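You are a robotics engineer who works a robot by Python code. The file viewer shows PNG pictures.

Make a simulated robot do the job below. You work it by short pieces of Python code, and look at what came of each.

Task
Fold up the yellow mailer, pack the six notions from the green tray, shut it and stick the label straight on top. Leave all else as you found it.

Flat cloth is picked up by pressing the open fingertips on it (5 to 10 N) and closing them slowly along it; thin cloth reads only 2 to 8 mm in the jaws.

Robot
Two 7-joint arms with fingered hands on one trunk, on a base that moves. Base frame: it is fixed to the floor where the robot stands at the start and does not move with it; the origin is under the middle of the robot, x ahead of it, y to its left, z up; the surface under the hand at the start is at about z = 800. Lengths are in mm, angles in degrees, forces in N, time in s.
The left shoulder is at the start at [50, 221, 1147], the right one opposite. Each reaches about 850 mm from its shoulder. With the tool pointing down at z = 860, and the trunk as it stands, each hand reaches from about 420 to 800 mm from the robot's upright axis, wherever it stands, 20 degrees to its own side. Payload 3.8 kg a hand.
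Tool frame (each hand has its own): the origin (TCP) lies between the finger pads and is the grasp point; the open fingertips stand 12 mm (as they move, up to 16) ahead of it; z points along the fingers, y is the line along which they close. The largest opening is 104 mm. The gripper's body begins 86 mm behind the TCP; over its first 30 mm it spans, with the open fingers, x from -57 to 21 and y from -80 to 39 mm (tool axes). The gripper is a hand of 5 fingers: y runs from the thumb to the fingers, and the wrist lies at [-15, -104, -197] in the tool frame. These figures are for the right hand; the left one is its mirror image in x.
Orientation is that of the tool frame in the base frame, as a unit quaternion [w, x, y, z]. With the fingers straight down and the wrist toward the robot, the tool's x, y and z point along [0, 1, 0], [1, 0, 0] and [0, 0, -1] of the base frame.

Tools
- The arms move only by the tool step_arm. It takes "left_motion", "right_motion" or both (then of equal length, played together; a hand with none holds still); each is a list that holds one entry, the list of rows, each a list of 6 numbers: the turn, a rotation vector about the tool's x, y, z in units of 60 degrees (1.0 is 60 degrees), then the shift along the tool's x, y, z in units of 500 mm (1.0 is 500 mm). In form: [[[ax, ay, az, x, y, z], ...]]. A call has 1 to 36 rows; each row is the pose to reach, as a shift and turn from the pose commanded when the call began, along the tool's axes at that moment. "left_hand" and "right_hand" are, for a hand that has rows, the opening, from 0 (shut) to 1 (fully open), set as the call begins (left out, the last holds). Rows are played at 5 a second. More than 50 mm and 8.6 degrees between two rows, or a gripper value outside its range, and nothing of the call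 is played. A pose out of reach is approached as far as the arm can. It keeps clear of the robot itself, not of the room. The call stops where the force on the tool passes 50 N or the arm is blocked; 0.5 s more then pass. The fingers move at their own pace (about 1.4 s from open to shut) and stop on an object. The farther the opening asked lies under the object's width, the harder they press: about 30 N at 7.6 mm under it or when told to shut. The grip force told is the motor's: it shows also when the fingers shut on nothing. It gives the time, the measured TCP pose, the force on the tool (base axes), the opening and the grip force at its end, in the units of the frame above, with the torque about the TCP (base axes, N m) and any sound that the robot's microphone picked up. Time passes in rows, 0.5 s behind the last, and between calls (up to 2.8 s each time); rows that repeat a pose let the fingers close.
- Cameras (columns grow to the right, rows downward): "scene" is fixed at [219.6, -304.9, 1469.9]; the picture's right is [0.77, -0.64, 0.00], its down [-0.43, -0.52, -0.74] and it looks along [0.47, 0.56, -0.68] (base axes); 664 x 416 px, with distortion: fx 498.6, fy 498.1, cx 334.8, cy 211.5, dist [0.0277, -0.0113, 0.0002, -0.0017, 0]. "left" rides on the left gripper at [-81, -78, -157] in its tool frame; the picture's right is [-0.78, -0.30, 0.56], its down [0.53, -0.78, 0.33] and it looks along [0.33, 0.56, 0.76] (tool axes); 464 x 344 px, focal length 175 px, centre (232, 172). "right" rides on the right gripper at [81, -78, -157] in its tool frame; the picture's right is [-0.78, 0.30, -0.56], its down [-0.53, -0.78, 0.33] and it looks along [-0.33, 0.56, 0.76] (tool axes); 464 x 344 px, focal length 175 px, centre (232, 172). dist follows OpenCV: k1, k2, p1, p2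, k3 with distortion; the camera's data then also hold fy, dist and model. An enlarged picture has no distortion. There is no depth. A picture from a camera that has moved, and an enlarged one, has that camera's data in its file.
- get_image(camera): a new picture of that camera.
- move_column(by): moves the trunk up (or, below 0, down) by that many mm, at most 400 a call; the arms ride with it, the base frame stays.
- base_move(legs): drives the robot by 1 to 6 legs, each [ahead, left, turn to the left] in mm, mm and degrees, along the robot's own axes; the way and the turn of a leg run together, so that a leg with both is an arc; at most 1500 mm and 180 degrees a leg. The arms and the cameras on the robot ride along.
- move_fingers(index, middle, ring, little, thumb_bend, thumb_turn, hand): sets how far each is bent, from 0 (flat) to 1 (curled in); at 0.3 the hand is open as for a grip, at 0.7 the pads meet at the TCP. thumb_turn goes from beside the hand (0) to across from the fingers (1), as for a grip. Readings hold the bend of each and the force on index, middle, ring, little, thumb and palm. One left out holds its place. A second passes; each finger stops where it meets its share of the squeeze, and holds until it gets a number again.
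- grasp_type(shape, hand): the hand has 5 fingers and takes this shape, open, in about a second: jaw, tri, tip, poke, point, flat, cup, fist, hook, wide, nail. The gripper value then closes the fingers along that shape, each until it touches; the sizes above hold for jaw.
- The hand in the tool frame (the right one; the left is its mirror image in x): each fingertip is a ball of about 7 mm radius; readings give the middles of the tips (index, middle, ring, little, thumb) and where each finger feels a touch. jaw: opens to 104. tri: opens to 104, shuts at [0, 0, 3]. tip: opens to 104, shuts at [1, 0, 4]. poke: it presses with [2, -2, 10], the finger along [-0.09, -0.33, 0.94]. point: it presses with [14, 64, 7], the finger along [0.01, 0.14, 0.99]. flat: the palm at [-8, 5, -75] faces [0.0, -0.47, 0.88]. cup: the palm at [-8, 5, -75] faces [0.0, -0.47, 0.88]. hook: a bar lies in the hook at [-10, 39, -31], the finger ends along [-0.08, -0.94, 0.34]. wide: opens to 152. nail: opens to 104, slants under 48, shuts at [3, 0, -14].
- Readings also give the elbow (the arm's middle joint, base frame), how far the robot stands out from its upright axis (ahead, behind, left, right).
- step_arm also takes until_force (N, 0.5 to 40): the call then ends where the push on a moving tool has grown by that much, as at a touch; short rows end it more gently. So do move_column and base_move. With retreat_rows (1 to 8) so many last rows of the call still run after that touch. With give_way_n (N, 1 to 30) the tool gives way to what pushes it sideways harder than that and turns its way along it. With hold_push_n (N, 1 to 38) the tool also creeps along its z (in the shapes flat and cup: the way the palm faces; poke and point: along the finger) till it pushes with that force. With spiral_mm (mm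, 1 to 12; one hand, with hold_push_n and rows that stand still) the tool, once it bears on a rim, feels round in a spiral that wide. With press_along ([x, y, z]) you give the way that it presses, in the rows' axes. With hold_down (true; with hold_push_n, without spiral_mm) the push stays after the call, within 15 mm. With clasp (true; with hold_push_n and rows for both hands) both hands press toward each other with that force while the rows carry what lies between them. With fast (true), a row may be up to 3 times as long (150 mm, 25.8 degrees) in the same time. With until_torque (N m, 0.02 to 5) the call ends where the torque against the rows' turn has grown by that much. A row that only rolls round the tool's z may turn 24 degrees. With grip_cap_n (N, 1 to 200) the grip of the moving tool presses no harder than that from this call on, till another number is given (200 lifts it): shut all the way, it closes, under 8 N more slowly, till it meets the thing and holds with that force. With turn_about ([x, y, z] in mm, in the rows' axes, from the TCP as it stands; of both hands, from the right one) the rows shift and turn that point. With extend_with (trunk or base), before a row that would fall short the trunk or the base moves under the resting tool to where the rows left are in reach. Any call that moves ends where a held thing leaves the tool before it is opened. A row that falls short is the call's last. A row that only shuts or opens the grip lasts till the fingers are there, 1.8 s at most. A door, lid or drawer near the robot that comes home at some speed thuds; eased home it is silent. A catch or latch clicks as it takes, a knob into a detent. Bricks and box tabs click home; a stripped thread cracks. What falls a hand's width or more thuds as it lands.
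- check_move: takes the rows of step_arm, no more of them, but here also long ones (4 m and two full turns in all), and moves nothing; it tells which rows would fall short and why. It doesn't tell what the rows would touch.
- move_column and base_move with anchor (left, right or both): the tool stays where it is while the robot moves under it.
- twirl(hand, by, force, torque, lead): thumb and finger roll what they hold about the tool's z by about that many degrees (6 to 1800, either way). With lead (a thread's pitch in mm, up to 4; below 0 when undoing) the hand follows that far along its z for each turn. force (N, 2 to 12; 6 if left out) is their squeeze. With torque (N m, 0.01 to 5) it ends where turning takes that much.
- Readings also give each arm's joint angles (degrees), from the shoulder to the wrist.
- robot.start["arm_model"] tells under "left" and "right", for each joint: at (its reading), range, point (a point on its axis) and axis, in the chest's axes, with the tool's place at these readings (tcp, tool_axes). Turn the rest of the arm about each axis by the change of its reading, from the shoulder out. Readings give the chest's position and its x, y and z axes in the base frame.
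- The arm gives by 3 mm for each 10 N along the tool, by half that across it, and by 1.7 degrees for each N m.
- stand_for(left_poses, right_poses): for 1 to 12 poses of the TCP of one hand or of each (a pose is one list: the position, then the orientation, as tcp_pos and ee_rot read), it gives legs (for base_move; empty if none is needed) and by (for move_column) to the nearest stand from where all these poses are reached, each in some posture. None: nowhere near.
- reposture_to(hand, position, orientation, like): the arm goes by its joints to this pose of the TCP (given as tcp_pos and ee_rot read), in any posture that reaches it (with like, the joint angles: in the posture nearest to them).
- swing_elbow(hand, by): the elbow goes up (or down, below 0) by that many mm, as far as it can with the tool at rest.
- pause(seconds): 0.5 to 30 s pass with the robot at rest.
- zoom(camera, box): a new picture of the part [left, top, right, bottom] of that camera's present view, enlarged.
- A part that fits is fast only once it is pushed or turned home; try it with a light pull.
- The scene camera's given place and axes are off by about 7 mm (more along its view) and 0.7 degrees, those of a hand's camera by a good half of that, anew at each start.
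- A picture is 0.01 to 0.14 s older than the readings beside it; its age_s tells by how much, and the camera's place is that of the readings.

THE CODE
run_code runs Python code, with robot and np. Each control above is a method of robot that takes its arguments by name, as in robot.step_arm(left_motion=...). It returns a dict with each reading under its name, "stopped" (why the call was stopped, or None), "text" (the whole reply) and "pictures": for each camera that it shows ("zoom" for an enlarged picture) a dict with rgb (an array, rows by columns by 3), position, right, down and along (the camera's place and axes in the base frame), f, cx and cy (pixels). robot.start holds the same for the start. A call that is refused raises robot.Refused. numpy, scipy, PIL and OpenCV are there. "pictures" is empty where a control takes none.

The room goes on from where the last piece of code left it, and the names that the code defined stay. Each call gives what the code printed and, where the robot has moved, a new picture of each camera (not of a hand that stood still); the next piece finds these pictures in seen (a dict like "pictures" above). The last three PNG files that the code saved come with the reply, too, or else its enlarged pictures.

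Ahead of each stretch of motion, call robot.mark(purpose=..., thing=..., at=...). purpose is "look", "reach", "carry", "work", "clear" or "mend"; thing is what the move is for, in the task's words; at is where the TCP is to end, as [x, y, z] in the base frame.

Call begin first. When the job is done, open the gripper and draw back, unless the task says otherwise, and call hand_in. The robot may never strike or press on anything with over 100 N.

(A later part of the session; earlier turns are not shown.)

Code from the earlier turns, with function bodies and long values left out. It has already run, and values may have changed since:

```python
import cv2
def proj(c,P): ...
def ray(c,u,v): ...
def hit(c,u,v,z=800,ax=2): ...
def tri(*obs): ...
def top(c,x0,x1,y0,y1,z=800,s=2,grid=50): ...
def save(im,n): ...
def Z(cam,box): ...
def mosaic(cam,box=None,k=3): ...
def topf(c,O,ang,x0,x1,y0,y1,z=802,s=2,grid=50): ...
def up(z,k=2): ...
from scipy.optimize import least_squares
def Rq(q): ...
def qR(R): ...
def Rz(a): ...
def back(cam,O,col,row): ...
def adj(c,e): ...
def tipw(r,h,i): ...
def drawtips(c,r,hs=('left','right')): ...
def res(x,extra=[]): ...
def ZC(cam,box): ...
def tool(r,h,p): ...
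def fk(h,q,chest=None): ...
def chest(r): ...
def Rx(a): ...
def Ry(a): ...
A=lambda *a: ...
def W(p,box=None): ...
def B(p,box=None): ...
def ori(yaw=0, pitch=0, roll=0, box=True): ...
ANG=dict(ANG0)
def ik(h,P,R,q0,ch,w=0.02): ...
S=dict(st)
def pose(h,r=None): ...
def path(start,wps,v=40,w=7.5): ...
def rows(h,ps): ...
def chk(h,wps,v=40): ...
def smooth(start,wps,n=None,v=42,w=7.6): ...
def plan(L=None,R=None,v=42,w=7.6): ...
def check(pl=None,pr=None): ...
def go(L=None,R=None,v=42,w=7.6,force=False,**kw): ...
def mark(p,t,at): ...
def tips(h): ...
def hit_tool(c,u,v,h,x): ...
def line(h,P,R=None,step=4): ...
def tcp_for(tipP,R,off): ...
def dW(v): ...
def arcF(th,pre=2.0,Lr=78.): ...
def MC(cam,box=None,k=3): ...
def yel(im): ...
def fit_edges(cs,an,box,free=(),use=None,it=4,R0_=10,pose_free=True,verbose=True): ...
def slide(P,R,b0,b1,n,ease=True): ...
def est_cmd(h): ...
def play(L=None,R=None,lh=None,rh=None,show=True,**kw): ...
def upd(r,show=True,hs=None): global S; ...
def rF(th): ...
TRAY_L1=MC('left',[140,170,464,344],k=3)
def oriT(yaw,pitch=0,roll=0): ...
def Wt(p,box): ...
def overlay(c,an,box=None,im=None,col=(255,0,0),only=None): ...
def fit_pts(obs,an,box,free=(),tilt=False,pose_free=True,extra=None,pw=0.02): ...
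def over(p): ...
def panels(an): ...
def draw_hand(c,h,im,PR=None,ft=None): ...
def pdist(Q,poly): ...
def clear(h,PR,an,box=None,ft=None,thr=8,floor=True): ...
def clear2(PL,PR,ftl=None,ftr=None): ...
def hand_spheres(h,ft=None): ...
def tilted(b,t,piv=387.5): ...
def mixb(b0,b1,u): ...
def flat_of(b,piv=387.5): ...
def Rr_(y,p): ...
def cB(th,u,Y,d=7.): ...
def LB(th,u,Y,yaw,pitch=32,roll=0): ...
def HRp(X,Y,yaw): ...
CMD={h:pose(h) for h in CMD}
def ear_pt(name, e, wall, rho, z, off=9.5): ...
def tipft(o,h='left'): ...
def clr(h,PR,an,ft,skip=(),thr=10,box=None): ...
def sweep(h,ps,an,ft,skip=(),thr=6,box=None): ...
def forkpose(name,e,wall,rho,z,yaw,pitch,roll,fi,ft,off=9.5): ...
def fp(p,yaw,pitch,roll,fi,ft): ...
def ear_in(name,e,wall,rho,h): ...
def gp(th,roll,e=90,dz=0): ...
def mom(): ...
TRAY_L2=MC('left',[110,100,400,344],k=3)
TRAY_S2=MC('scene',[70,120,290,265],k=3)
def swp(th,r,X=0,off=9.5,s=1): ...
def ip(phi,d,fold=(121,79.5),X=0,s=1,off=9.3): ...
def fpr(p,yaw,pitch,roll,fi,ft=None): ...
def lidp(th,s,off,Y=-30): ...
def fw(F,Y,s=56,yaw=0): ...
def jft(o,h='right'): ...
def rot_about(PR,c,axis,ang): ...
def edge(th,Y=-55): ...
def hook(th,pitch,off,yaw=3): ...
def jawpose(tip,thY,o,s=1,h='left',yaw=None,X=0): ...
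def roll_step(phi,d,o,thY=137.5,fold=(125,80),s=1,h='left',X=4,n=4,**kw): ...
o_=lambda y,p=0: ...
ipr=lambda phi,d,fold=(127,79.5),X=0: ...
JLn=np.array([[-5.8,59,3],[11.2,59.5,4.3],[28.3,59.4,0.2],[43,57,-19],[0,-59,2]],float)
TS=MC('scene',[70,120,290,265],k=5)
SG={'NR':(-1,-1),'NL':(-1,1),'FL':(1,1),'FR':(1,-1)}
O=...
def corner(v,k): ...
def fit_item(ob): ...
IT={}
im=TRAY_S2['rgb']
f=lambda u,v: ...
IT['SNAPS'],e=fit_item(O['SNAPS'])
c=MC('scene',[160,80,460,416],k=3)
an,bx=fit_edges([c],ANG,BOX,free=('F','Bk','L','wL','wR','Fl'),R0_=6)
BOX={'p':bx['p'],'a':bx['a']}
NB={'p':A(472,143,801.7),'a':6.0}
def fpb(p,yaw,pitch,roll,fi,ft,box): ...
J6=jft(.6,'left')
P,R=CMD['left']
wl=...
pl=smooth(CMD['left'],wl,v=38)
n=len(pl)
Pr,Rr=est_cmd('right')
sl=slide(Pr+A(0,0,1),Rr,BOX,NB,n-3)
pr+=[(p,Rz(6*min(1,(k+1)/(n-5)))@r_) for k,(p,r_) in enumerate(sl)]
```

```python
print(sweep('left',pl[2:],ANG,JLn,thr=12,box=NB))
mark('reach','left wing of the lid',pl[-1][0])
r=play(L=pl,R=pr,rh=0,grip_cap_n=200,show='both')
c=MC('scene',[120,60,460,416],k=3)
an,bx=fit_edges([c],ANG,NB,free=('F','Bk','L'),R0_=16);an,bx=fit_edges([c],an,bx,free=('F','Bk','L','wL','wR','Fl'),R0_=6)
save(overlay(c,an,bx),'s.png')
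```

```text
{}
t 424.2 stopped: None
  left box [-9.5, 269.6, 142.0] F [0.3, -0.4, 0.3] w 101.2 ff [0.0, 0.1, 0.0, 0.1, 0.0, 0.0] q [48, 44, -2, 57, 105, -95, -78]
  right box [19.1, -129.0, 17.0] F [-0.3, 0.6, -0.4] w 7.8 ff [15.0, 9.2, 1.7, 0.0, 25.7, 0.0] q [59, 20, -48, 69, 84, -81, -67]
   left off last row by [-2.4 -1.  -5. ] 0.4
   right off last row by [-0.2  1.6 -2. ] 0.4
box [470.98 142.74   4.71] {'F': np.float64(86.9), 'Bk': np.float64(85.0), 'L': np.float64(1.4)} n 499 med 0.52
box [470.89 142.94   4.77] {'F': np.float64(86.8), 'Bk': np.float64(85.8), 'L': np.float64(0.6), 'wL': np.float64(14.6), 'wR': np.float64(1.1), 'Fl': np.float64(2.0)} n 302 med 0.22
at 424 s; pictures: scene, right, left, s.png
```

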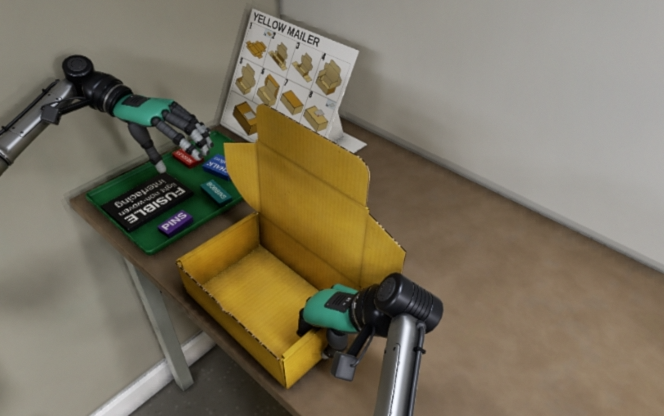

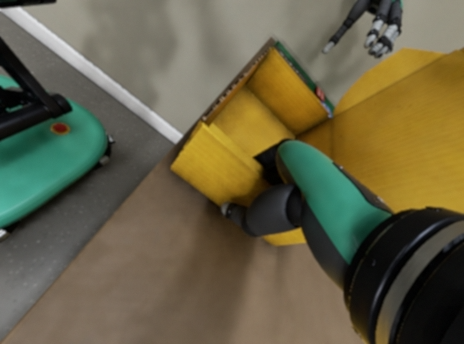

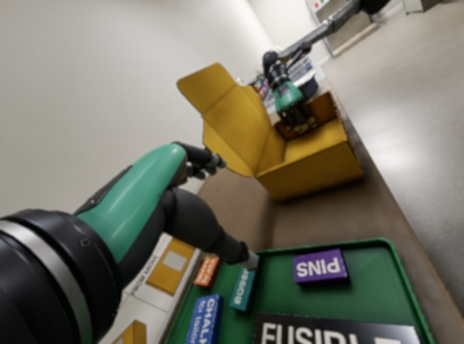

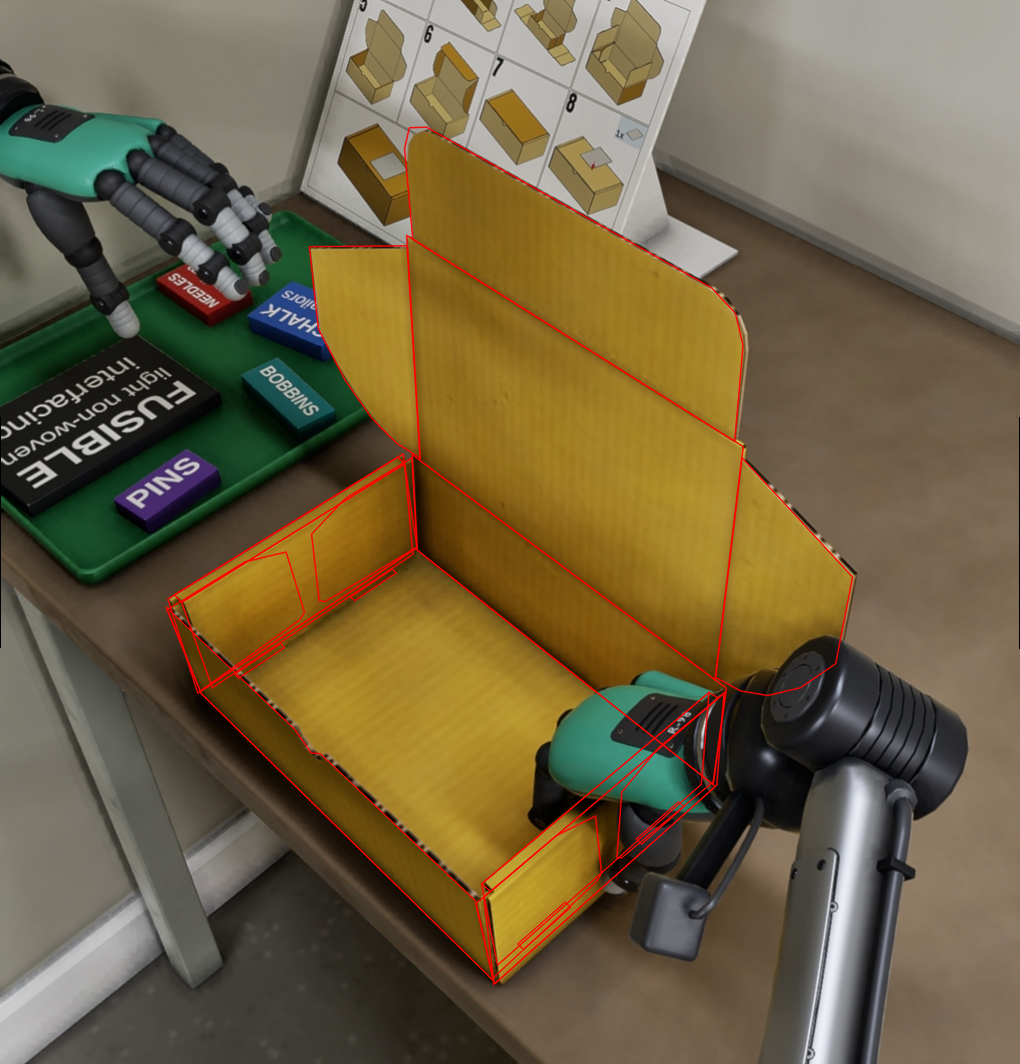

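```python
BOX={'p':bx['p'],'a':bx['a']};ANG.update(an)
print(BOX,ANG)
import inspect
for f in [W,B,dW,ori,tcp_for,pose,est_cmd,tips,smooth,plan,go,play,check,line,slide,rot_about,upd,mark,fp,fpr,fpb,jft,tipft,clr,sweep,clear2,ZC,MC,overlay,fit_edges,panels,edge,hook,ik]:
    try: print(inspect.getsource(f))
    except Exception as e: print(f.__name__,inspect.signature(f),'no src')
```

```text
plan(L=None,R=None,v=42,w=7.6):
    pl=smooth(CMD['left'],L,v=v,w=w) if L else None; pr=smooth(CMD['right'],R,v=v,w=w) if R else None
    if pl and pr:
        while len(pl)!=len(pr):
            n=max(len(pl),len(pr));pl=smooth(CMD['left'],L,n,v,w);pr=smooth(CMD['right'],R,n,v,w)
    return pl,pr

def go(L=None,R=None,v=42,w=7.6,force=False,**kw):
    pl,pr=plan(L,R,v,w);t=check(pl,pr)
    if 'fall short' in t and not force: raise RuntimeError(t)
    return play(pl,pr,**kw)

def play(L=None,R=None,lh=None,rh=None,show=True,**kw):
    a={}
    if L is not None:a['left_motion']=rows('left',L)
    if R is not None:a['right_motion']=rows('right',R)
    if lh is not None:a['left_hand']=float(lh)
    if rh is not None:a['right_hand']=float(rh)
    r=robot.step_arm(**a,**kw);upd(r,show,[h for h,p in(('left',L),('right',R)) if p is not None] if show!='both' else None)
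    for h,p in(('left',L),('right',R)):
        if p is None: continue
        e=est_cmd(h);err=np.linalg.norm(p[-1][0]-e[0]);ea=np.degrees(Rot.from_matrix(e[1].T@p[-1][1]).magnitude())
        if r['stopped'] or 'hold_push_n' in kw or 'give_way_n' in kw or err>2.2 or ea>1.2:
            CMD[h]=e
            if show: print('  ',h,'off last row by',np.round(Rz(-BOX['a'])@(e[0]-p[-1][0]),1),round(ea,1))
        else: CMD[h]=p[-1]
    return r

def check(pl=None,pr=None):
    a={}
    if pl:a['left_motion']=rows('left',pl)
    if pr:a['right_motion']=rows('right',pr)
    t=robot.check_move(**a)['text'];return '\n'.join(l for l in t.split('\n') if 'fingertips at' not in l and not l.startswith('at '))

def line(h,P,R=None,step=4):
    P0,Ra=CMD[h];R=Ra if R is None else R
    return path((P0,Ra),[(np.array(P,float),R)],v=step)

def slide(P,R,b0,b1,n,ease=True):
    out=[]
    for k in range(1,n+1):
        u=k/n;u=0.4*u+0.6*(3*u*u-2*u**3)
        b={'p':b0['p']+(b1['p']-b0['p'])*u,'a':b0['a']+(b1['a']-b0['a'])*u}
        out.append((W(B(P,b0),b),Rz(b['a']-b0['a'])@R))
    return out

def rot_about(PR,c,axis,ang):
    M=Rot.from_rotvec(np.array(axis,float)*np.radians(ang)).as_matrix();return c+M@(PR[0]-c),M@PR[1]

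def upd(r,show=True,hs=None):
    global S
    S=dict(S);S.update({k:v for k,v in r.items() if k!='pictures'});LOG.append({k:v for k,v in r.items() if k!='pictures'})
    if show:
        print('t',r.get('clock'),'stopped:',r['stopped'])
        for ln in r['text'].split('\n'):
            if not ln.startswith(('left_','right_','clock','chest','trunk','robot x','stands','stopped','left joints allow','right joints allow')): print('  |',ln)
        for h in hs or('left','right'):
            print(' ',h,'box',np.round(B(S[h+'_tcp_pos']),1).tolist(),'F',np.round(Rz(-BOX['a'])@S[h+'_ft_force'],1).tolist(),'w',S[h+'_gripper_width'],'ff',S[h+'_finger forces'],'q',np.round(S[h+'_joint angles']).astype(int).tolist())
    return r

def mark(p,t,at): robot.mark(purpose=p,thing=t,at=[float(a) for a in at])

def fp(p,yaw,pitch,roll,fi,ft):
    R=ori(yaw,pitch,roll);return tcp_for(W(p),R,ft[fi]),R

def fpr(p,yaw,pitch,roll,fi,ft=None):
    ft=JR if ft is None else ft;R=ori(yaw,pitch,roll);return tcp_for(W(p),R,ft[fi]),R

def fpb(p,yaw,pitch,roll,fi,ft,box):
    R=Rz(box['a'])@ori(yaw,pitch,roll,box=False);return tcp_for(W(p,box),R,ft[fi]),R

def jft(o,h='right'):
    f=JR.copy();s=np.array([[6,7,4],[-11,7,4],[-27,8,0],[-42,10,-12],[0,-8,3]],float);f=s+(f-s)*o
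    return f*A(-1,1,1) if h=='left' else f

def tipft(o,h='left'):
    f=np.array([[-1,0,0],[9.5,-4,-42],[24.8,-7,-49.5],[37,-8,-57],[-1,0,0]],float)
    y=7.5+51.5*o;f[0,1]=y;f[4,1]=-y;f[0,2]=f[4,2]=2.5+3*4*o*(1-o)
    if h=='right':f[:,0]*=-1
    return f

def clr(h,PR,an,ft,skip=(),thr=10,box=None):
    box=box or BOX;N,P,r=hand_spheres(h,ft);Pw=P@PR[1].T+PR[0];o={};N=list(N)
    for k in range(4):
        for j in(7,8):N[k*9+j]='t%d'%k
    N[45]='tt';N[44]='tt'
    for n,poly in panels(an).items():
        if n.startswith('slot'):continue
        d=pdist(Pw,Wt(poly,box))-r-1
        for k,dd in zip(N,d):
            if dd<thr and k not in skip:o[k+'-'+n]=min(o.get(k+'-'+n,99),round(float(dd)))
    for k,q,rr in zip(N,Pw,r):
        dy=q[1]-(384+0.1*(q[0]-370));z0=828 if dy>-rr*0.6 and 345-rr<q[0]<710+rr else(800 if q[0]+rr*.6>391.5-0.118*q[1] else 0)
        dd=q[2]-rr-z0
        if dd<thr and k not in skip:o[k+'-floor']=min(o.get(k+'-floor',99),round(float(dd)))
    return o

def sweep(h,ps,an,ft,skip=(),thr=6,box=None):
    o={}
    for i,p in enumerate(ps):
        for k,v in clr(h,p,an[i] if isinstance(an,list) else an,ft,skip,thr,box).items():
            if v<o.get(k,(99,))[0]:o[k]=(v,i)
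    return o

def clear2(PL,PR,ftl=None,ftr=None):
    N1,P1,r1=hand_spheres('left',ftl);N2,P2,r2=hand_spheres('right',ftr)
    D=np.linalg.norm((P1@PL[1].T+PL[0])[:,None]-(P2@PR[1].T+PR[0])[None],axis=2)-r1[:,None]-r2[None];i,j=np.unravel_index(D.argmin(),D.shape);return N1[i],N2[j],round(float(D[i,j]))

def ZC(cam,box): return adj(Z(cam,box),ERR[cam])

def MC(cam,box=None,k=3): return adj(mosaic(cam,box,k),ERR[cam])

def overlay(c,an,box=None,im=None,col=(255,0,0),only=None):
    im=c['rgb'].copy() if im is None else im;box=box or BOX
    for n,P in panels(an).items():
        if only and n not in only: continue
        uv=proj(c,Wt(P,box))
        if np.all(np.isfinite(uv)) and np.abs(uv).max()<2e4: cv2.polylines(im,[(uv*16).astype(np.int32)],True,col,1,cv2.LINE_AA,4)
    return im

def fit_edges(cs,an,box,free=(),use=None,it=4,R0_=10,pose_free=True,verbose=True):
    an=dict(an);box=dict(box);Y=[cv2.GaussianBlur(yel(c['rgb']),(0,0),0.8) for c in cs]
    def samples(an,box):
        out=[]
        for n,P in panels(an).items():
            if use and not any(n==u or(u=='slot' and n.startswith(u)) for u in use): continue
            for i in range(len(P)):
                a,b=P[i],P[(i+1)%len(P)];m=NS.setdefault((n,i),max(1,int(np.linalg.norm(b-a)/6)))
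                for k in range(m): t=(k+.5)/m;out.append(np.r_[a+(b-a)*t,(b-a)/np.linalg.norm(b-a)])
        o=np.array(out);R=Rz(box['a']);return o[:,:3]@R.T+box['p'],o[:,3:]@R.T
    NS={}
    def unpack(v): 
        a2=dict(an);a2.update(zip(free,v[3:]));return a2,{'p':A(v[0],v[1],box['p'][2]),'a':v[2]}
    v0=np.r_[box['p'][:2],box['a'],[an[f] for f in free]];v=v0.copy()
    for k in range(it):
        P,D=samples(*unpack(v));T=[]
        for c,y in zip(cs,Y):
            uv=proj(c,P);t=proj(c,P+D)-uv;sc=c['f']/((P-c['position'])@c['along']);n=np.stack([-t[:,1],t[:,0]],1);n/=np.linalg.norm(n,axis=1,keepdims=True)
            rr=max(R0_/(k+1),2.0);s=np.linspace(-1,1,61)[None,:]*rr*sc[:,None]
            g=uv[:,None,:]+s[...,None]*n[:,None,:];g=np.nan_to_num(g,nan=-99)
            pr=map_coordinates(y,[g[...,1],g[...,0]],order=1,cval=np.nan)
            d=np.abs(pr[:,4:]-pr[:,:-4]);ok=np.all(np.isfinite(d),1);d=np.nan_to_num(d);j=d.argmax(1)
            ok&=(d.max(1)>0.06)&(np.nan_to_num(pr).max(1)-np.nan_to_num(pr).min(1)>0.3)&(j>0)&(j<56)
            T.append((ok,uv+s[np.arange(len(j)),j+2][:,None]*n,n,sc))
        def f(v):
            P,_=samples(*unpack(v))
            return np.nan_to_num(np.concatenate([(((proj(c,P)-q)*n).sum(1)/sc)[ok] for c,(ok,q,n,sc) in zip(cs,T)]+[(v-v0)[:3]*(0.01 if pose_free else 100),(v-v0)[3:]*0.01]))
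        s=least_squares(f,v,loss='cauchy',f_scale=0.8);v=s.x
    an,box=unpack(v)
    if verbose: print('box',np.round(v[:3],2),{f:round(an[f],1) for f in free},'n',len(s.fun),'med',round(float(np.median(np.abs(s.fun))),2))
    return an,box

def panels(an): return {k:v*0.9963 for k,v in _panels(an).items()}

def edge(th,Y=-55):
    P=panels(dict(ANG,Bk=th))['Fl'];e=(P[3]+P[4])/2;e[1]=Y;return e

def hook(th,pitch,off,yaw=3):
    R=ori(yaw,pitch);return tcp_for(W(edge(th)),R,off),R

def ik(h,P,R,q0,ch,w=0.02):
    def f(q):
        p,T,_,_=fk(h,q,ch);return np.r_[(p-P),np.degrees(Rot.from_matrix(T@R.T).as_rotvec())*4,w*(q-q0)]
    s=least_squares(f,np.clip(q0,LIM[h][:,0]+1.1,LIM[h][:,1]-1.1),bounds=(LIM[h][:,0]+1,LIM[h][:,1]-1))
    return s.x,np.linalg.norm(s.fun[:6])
at 424 s; pictures: none, as the robot has not moved
```

```python
print(BOX,ANG)
c=MC('scene',[120,60,460,416],k=3);save(c['rgb'],'s.png')
c2=MC('scene',None,k=2);save(c2['rgb'],'s2.png')
```

```text
{'p': array([470.88833281, 142.94446295, 801.7       ]), 'a': np.float64(4.766507139137257)} {'F': np.float64(86.81403043346282), 'Bk': np.float64(85.7706008230001), 'L': np.float64(0.602074078004155), 'Fl': np.float64(2.0252810848765206), 'eFL': 90, 'eFR': 90, 'eBL': 90, 'eBR': 90, 'wL': np.float64(14.582134665024144), 'wR': np.float64(1.1375316945054088), 'sL': 89.5, 'tL': 100, 'iL': 81, 'sR': 89.5, 'tR': 100, 'iR': 81}
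at 424 s; pictures: s.png, s2.png
```

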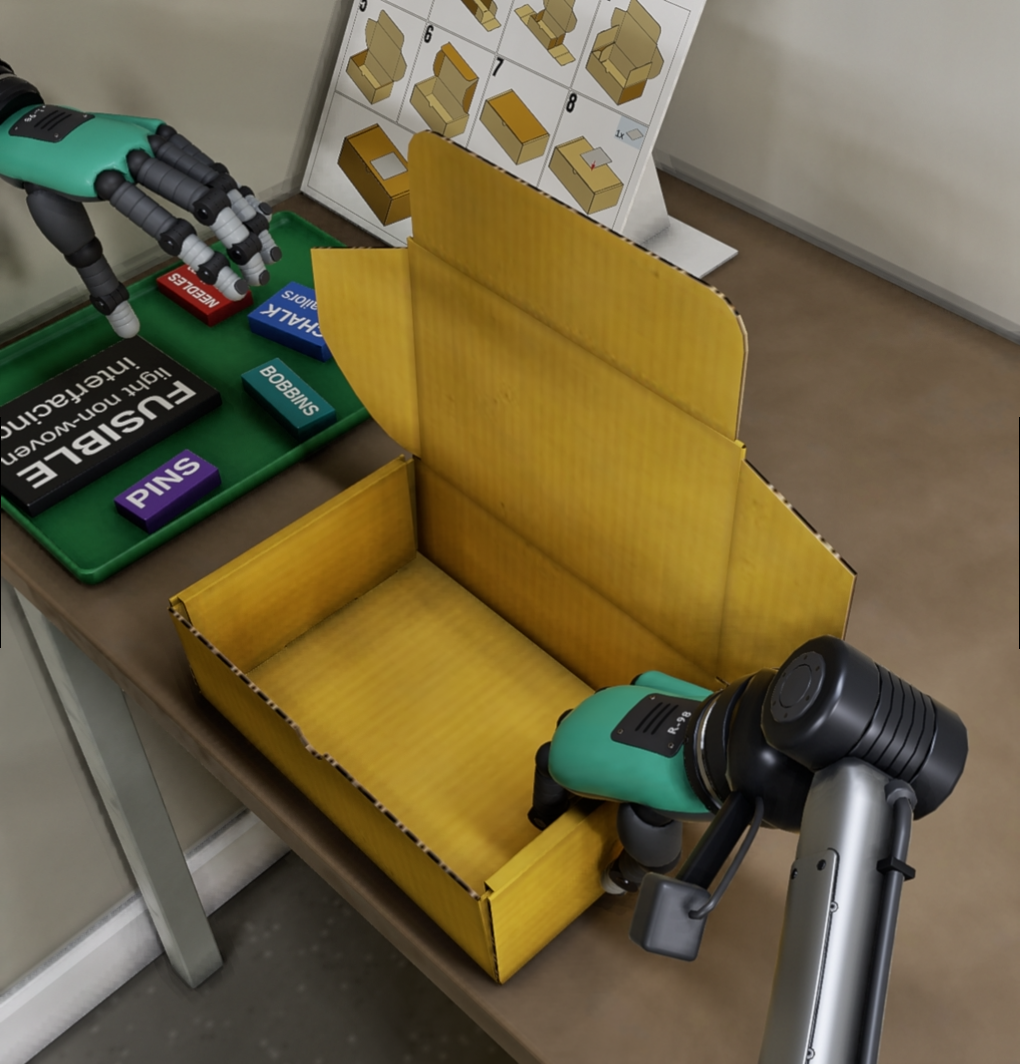

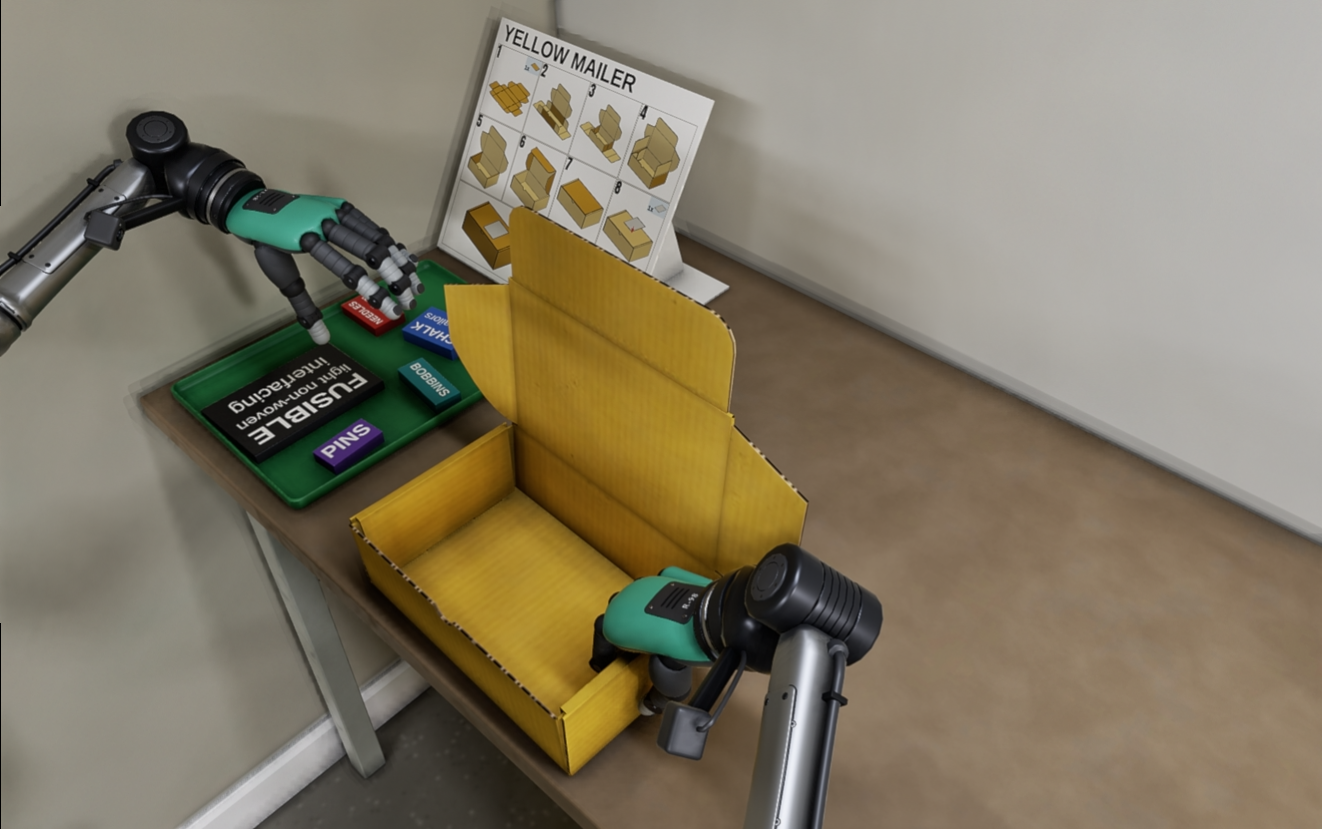

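```python
c=ZC('scene',[215,50,345,145]);save(up(c['rgb'],2) if False else c['rgb'],'card.png')
c=ZC('scene',[225,58,290,110]);save(c['rgb'],'card1.png')
c=ZC('scene',[270,80,335,135]);save(c['rgb'],'card2.png')
print(S['left_tcp_pos'],S['right_tcp_pos'],tips('left'),tips('right'))
```

```text
[481.4, 414.0, 943.7] [476.7, 14.4, 818.7] [[ 44.7 219.3 171.5]
 [ 60.4 223.4 171.1]
 [ 75.2 230.2 174.6]
 [ 85.4 248.3 188.4]
 [ 16.8 316.5 108.7]] [[ -14.9 -118.6   14.5]
 [   3.3 -116.9   15.8]
 [  21.3 -116.3   18.3]
 [  35.3 -112.3   30.1]
 [  -5.7 -136.2   13.8]]
at 424 s; pictures: card.png, card1.png, card2.png
```

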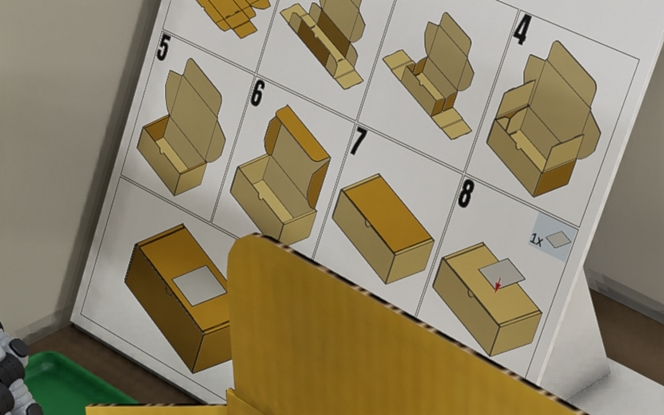

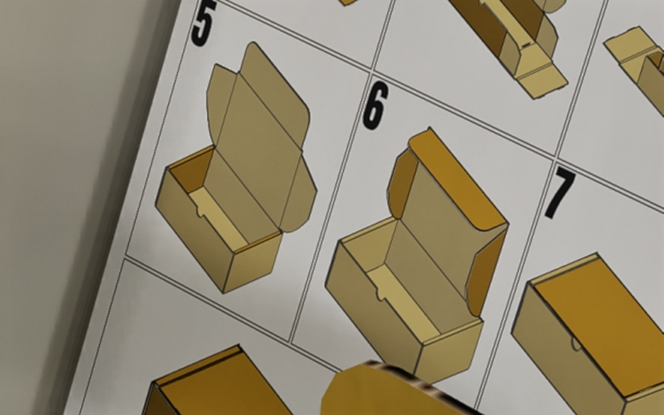

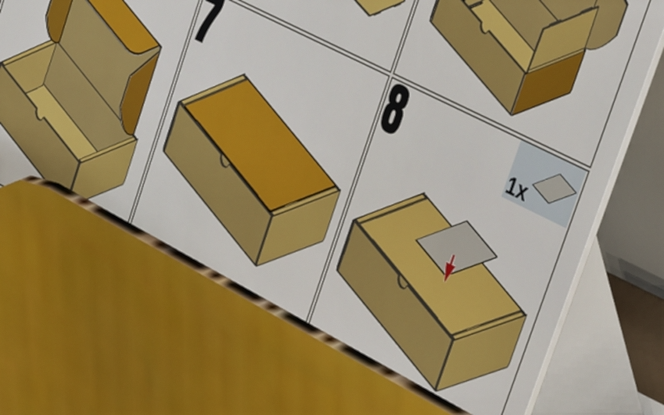

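```python
print(np.round(Rz(-BOX['a'])@pose('right')[1],2));print(np.round(Rz(-BOX['a'])@pose('left')[1],2))
def lidf(an):
    b=np.radians(an['Bk']);t=b+np.radians(an['L'])
    H=A(79.7+78.2*np.cos(b),0,78.2*np.sin(b));return H,A(np.cos(t),0,np.sin(t)),A(-np.sin(t),0,np.cos(t))
def wingp(sg,th,s,rho,off=9.5,an=None):
    H,u,n=lidf(an or ANG);t=np.radians(th);Yv=A(0,sg,0)
    return H+s*u+118.2*Yv+rho*(np.cos(t)*Yv+np.sin(t)*n)+off*(np.sin(t)*Yv-np.cos(t)*n)
ft6=jft(0.6,'left')
keys=[(15,68,60,20,-72),(30,70,59,9.5,-72),(50,74,56,9.5,-70),(70,79,53,9.5,-66),(90,84,51,9.5,-60),(110,84,51,9.5,-54),(130,80,52,9.5,-46)]
wl=[fp(wingp(1,th,s,r,o),y,35,0,0,ft6) for th,s,r,o,y in keys]
for (th,*_),p in zip(keys,wl): print(th,np.round(B(p[0]+p[1]@ft6[0])),clr('left',p,dict(ANG,wL=th),ft6,thr=14),clear2(p,pose('right'),ft6,jft(0.05)))
pre=[fp([88,212,158],-72,34,0,0,ft6)]
pa=smooth(CMD['left'],pre+wl[:1],v=25)
print(len(pa),sweep('left',pa,ANG,ft6,thr=14),sweep('left',pa,ANG,jft(1,'left'),thr=14))
pb=smooth(CMD['left'],pre+wl,v=18,w=5);print(len(pb),check(pb))
```

```text
[[-0.99 -0.13 -0.02]
 [-0.13  0.99  0.07]
 [ 0.01  0.07 -1.  ]]
[[ 0.94  0.28  0.18]
 [ 0.33 -0.79 -0.51]
 [-0.    0.54 -0.84]]
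15 [ 94. 181. 146.] {'f0-wL': 9, 't0-wL': 10} ('f0', 'f2', 276)
30 [ 69. 174. 149.] {'f0-wL': 1, 't0-wL': 0} ('f0', 'f2', 264)
50 [ 53. 161. 154.] {'f0-wL': 4, 't0-wL': 0} ('f0', 'f2', 251)
70 [ 44. 145. 160.] {'f0-wL': 6, 't0-wL': 0, 't1-wL': 12} ('f0', 'f2', 236)
90 [ 40. 128. 165.] {'f0-wL': 8, 't0-wL': 0, 't1-wL': 8} ('f0', 'f2', 220)
110 [ 40. 110. 165.] {'f0-wL': 9, 't0-wL': 0, 'f1-wL': 13, 't1-wL': 4, 't2-wL': 10} ('f0', 'f2', 203)
130 [ 45.  92. 161.] {'t2-L': 13, 'f0-wL': 9, 't0-wL': 0, 'f1-wL': 10, 't1-wL': 1, 'f2-wL': 13, 't2-wL': 4} ('f0', 'f2', 185)
5 {'f0-wL': (8, 4), 't0-wL': (9, 4)} {'t0-wL': (9, 4), 'f0-wL': (8, 4)}
15 every row is in reach
at 424 s; pictures: scene
```

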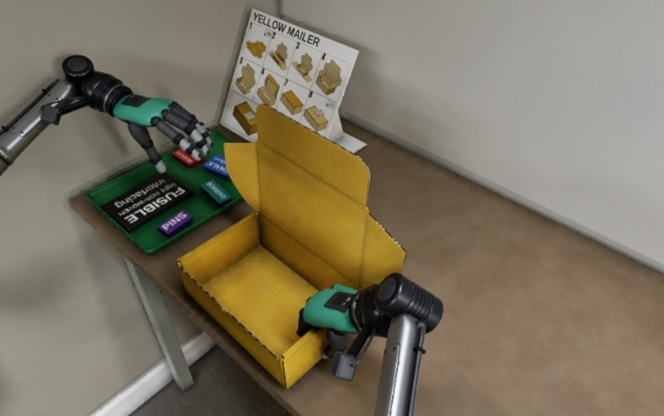

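```python
mark('work','hold the yellow mailer down',CMD['right'][0])
r=play(R=[CMD['right']]*5,hold_push_n=15,hold_down=True)
print(tips('right'))
pa=smooth(CMD['left'],pre+wl[:1],v=22)
pb=smooth(pa[-1],wl[1:],v=11,w=4)
mark('work','left lid wing of the yellow mailer',pb[-1][0])
r=play(L=pa+pb+[pb[-1]]*2,lh=0.6,show='both');print(len(pa),len(pb));print(tips('left'))
c=MC('scene',[120,60,460,416],k=3)
an,bx=fit_edges([c],dict(ANG,wL=120),BOX,free=('L','wL','Fl','wR'),use=('F','L','Fl','wL','wR','sL','sR'))
save(overlay(c,an,bx,only=('L','Fl','wL','wR','F')),'s.png')
```

```text
t 425.4 stopped: None
  right box [-4.3, -128.0, 16.8] F [-2.5, -2.6, 15.4] w 7.8 ff [15.2, 9.8, 1.9, 0.0, 29.7, 0.1] q [59, 19, -47, 69, 84, -81, -67]
   right off last row by [ 0.9  1.1 -4.8] 0.5
[[ -14.3 -118.    14.4]
 [   5.9 -116.2   16.9]
 [  21.8 -115.8   18.2]
 [  36.2 -112.3   30.5]
 [  -5.1 -135.7   13.5]]
t 429.7 stopped: None
  left box [25.1, 122.6, 143.9] F [-1.5, 0.5, 0.8] w 62.7 ff [1.9, 0.1, 0.1, 0.0, 0.0, 0.1] q [19, 39, 2, 107, 84, -54, -40]
  right box [-4.2, -127.7, 16.6] F [-1.4, -3.6, 13.8] w 9.3 ff [14.1, 12.9, 1.0, 0.0, 29.6, 0.0] q [59, 20, -47, 69, 84, -81, -67]
   left off last row by [-0.5  2.3  2. ] 0.2
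5 14
[[ 44.2  93.6 163.8]
 [ 56.6 105.8 162.9]
 [ 66.9 118.7 166.6]
 [ 74.6 133.3 177. ]
 [  4.5 144.2 118.6]]
box [474.44 138.94   3.63] {'L': np.float64(-2.1), 'wL': np.float64(114.9), 'Fl': np.float64(0.5), 'wR': np.float64(2.9)} n 193 med 0.3
at 430 s; pictures: scene, left, s.png
```

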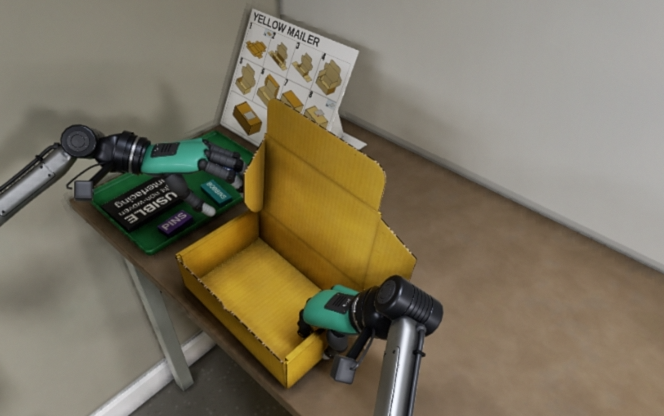

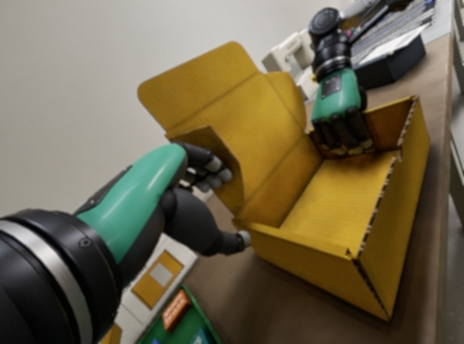

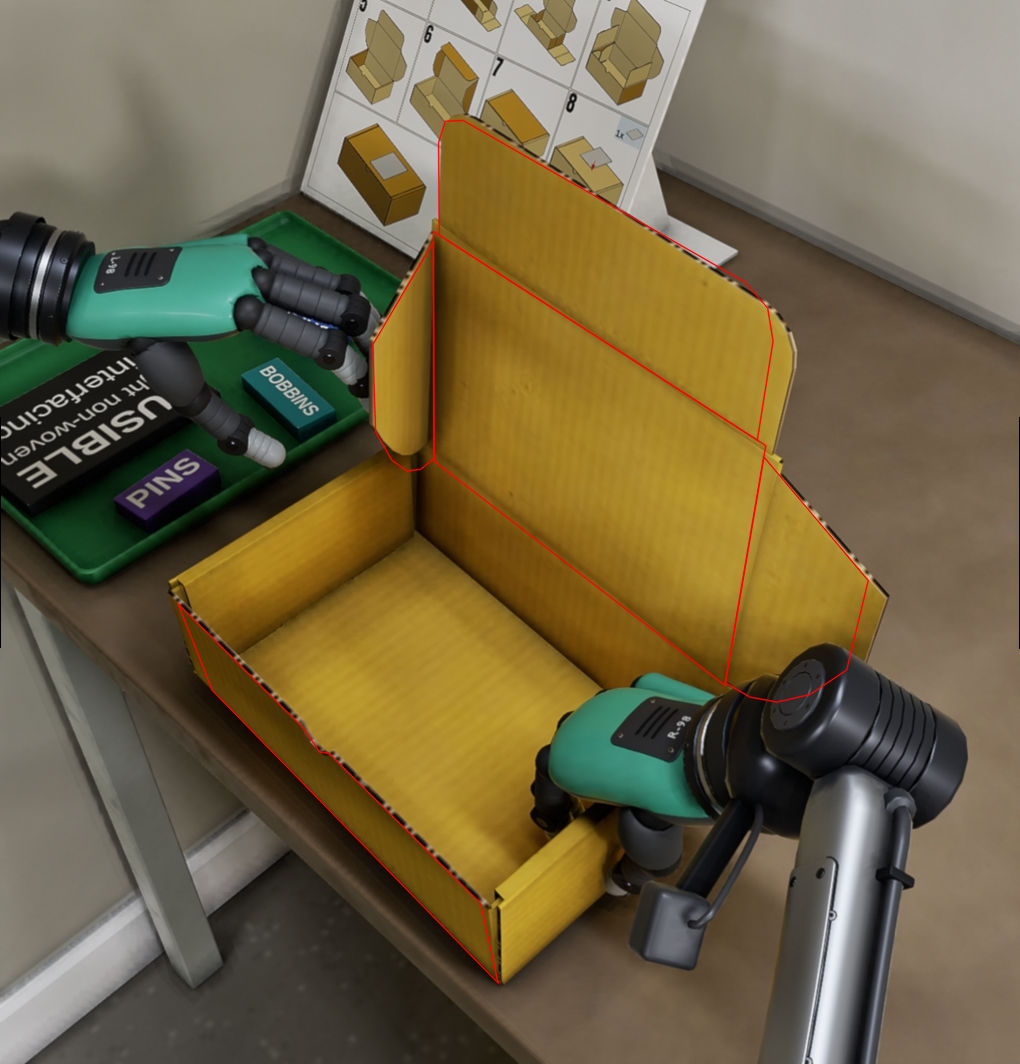

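```python
for k,v in IT.items(): print(k,np.round(v,1))
ANG['wL']=65
def gp(n,z,pitch=0,dyaw=0,dx=0):
    v=IT[n];R=ori(v[2]+dyaw,pitch,box=False);return A(v[0],v[1],z)+R[:,0]*dx,R
PF=gp('FUSIBLE',817,0,-90)
hov=(PF[0]+A(0,0,65),PF[1])
w1=[fp(wingp(1,95,84,56,9.5),-56,35,0,0,ft6),fp([38,165,160],-64,33,0,0,ft6),fp([36,235,150],-74,24,0,0,ft6),hov]
p1=smooth(CMD['left'],w1,v=36);print(len(p1),check(p1+[PF]))
print(sweep('left',p1[3:],ANG,ft6,thr=14))
for X in(-35,-30,-20,-10,0,30,42):
  for pit in(-10,0,10):
    for o,z in((0.45,20),(0.7,10)):
        print(X,pit,o,z,{k:v for k,v in clr('left',(W([X,0,z]),ori(0,pit)),ANG,jft(o,'left'),thr=10).items() if 'base' not in k and 'floor' not in k},end=' | ')
    print()
```

```text
FUSIBLE [435.5 511.9   7.6 147.5  98.8 817.8 808.1]
PINS [444.1 411.7  11.7  58.3  31.  819.8 808. ]
BOBBINS [549.4 438.9   0.3  29.3  74.2 821.5 811. ]
CHALK [605.6 505.8  17.6  48.7  69.1 822.6 809.1]
NEEDLES [567.  588.6   6.6  38.7  64.8 820.  808.5]
SNAPS [650.2 433.8   1.7  39.3  49.3 823.6 809.7]
10 every row is in reach
{}
-35 -10 0.45 20 {'th-F': 2, 'tt-F': 4} | -35 -10 0.7 10 {'th-F': -7, 'tt-F': -8} | 
-35 0 0.45 20 {'th-F': -2, 'tt-F': 1} | -35 0 0.7 10 {'th-F': -10, 'tt-F': -9} | 
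-35 10 0.45 20 {'th-F': -8, 'tt-F': 0} | -35 10 0.7 10 {'th-F': -13, 'tt-F': -8} | 
-30 -10 0.45 20 {'th-F': 7, 'tt-F': 8} | -30 -10 0.7 10 {'th-F': -2, 'tt-F': -3} | 
-30 0 0.45 20 {'th-F': 3, 'tt-F': 6} | -30 0 0.7 10 {'th-F': -7, 'tt-F': -5} | 
-30 10 0.45 20 {'th-F': -3, 'tt-F': 5} | -30 10 0.7 10 {'th-F': -10, 'tt-F': -7} | 
-20 -10 0.45 20 {} | -20 -10 0.7 10 {'th-F': 8, 'tt-F': 7} | 
-20 0 0.45 20 {} | -20 0 0.7 10 {'th-F': 3, 'tt-F': 5} | 
-20 10 0.45 20 {'th-F': 7} | -20 10 0.7 10 {'th-F': 0, 'tt-F': 3} | 
-10 -10 0.45 20 {} | -10 -10 0.7 10 {} | 
-10 0 0.45 20 {} | -10 0 0.7 10 {} | 
-10 10 0.45 20 {} | -10 10 0.7 10 {} | 
0 -10 0.45 20 {} | 0 -10 0.7 10 {} | 
0 0 0.45 20 {} | 0 0 0.7 10 {} | 
0 10 0.45 20 {} | 0 10 0.7 10 {} | 
30 -10 0.45 20 {'f0-Bk': -5, 't0-Bk': 8, 'f1-Bk': -6, 't1-Bk': 7, 'f2-Bk': -6, 't2-Bk': 6, 'f3-Bk': -5, 't3-Bk': 6, 'f0-L': -1, 'f1-L': -3, 'f2-L': 0, 'f3-L': 2, 'palm-L': 6} | 30 -10 0.7 10 {'f0-Bk': -10, 't0-Bk': -4, 'f1-Bk': -10, 't1-Bk': -5, 'f2-Bk': -10, 't2-Bk': -6, 'f3-Bk': -10, 't3-Bk': -5, 'palm-Bk': 7, 'f0-L': 0, 'f1-L': -2, 'f2-L': 0, 'f3-L': 4, 'palm-L': 5} | 
30 0 0.45 20 {'f0-Bk': 2, 't0-Bk': 9, 'f1-Bk': 0, 't1-Bk': 8, 'f2-Bk': 0, 't2-Bk': 8, 'f3-Bk': 3, 't3-Bk': 9, 'f0-L': 8, 'f1-L': 6, 'f2-L': 7, 'f3-L': 8} | 30 0 0.7 10 {'f0-Bk': -4, 't0-Bk': -3, 'f1-Bk': -6, 't1-Bk': -4, 'f2-Bk': -5, 't2-Bk': -4, 'f3-Bk': -2, 't3-Bk': -1, 'f0-L': 8, 'f1-L': 6, 'f2-L': 8, 'f3-L': 8} | 
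30 10 0.45 20 {'f0-Bk': 9, 'f1-Bk': 8, 'f2-Bk': 8} | 30 10 0.7 10 {'f0-Bk': 1, 't0-Bk': -2, 'f1-Bk': 0, 't1-Bk': -2, 'f2-Bk': 1, 't2-Bk': -2, 'f3-Bk': 6, 't3-Bk': 3} | 
42 -10 0.45 20 {'f0-Bk': -8, 't0-Bk': -4, 'f1-Bk': -9, 't1-Bk': -5, 'f2-Bk': -10, 't2-Bk': -6, 'f3-Bk': -10, 't3-Bk': -6, 'palm-Bk': 6, 'f0-L': -11, 'f1-L': -10, 'f2-L': -10, 'f3-L': -8, 'palm-L': -6} | 42 -10 0.7 10 {'f0-Bk': -8, 't0-Bk': -5, 'f1-Bk': -6, 't1-Bk': -5, 'f2-Bk': -8, 't2-Bk': -4, 'f3-Bk': -9, 't3-Bk': -3, 'palm-Bk': -3, 'f0-L': -11, 'f1-L': -9, 'f2-L': -11, 'f3-L': -6, 'palm-L': -7} | 
42 0 0.45 20 {'f0-Bk': -10, 't0-Bk': -3, 'f1-Bk': -9, 't1-Bk': -4, 'f2-Bk': -9, 't2-Bk': -4, 'f3-Bk': -9, 't3-Bk': -2, 'f0-L': -4, 'f1-L': -6, 'f2-L': -4, 'f3-L': -3, 'palm-L': 8} | 42 0 0.7 10 {'f0-Bk': -10, 't0-Bk': -4, 'f1-Bk': -9, 't1-Bk': -4, 'f2-Bk': -9, 't2-Bk': -4, 'f3-Bk': -8, 't3-Bk': -6, 'f0-L': -3, 'f1-L': -5, 'f2-L': -2, 'f3-L': -1, 'palm-L': 7} | 
42 10 0.45 20 {'f0-Bk': -3, 't0-Bk': -1, 'f1-Bk': -4, 't1-Bk': -2, 'f2-Bk': -4, 't2-Bk': -2, 'f3-Bk': 0, 't3-Bk': 2, 'f0-L': 3, 'f1-L': 1, 'f2-L': 2, 'f3-L': 2} | 42 10 0.7 10 {'f0-Bk': -10, 't0-Bk': -7, 'f1-Bk': -10, 't1-Bk': -6, 'f2-Bk': -10, 't2-Bk': -7, 'f3-Bk': -6, 't3-Bk': -9, 'f0-L': 5, 'f1-L': 3, 'f2-L': 4, 'f3-L': 2} |
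at 430 s; pictures: scene
```

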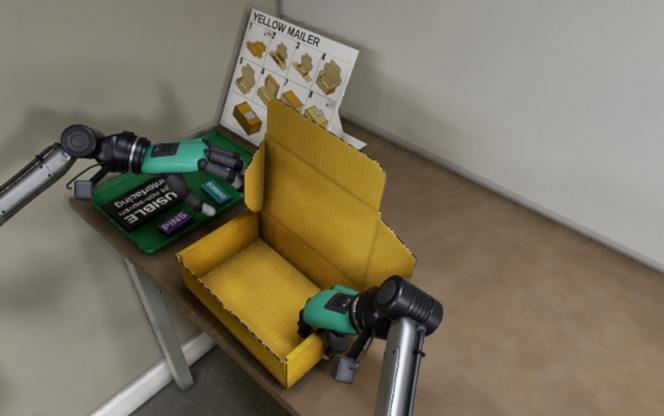

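```python
mark('reach','FUSIBLE pack (notion)',hov[0])
r=play(L=p1,lh=1.0)
r=upd(robot.grasp_type(shape='wide',hand='left'),hs=['left'])
print([k for k in S.keys()])
print(r['text'])
c=MC('scene',[120,60,460,416],k=3)
an,bx=fit_edges([c],dict(ANG,wL=65,L=-3),BOX,free=('L','wL','Fl','wR'),use=('F','L','Fl','wL','wR','sL','sR'))
save(overlay(c,an,bx,only=('L','Fl','wL','wR','F','base')),'s.png')
cl=MC('left',None,k=3);save(cl['rgb'],'l.png')
```

```text
t 432.2 stopped: None
  left box [-3.9, 372.6, 83.6] F [-0.5, 0.2, -0.6] w 95.6 ff [0.1, 0.1, 0.0, 0.0, 0.0, 0.0] q [65, 48, -23, 41, 82, -107, -100]
   left off last row by [0.7 2.  3.3] 0.2
t 433.1 stopped: None
  left box [-3.5, 372.3, 83.3] F [-0.6, 0.1, 0.5] w 150.3 ff [0.0, 0.1, 0.0, 0.0, 0.0, 0.1] q [65, 48, -23, 41, 82, -107, -100]
['stopped', 'text', 'clock', 'left_tcp_pos', 'left_ee_rot', 'left_ft_force', 'left_wrist_torque', 'left_gripper_width', 'left_grasp_force', 'left_shape', 'left_bend', 'left_finger forces', 'left_fingertips', 'left_joint angles', 'left_elbow', 'right_tcp_pos', 'right_ee_rot', 'right_ft_force', 'right_wrist_torque', 'right_gripper_width', 'right_grasp_force', 'right_shape', 'right_bend', 'right_finger forces', 'right_fingertips', 'right_joint angles', 'right_elbow', 'trunk travel left (down, up)', 'robot x, y, heading', 'stands out', 'chest position', 'chest axes', 'pictures', 'arm_model', "left joints allow a turn about the tool's z of", "right joints allow a turn about the tool's z of", 'left_touch', 'stopped in row 6 (left hand)', 'left_mean force', 'left_still pressing with', 'right_mean force', 'stopped in row 11 (right hand)', 'right_touch', 'stopped in row 7 (right hand)', 'stopped in row 9 (right hand)', 'right_still pressing with', 'heard']
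clock: 433.1
left_tcp_pos: [436.5, 513.7, 885.0]
left_ee_rot: [0.001, 0.998, 0.067, -0.001]
left_ft_force: [-0.6, 0.1, 0.5]
left_wrist_torque: [-0.02, 0.01, -0.01]
left_gripper_width: 150.3
left_grasp_force: 0.0
left_shape: wide
left_bend: [0.15, 0.17, 0.16, 0.07, 0.0, 1.0]
left_finger forces: [0.0, 0.1, 0.0, 0.0, 0.0, 0.1]
left_fingertips: [[-6.4, 82.5, -12.5], [11.2, 80.5, -11.4], [26.7, 79.0, -13.6], [44.2, 72.5, -31.7], [0.1, -83.0, -14.3]]
left_joint angles: [65.0, 48.3, -23.2, 41.2, 82.0, -107.1, -100.2]
left_elbow: [153.3, 456.1, 1058.0]
right_tcp_pos: [477.8, 15.3, 818.5]
right_ee_rot: [-0.003, -0.105, 0.994, 0.039]
right_ft_force: [-2.5, -1.2, 13.8]
right_still pressing with: 15
right_wrist_torque: [-0.1, 0.01, -0.02]
right_gripper_width: 8.4
right_grasp_force: 30.1
right_shape: jaw
right_bend: [0.69, 0.7, 0.7, 0.69, 0.68, 1.0]
right_finger forces: [15.9, 8.8, 2.4, 0.1, 28.7, 0.0]
right_fingertips: [[7.5, 10.5, 3.7], [-11.4, 9.4, 1.9], [-25.9, 8.0, -1.4], [-42.1, 11.5, -13.1], [0.7, -7.2, 1.7]]
right_touch: [[7.6, 6.8, 2.7], [-10.9, 4.9, 1.6], [-25.4, 3.1, -1.9], -, [0.6, -4.4, 2.9]]
right_joint angles: [58.7, 19.5, -47.3, 69.3, 83.9, -80.8, -67.2]
right_elbow: [236.5, -270.5, 983.9]
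trunk travel left (down, up): [-225.0, 231.0]
robot x, y, heading: [-59.5, 14.4, 2.8]
stands out: [622.0, 362.0, 637.0, 378.0]
chest position: [-49.8, 14.0, 1151.5]
chest axes: [[0.9889, 0.0507, -0.1396], [-0.0511, 0.9987, 0.0], [0.1394, 0.0071, 0.9902]]
box [471.38 140.66   5.1 ] {'L': np.float64(-0.1), 'wL': np.float64(54.7), 'Fl': np.float64(1.0), 'wR': np.float64(2.8)} n 267 med 0.39
at 433 s; pictures: scene, left, s.png, l.png
```

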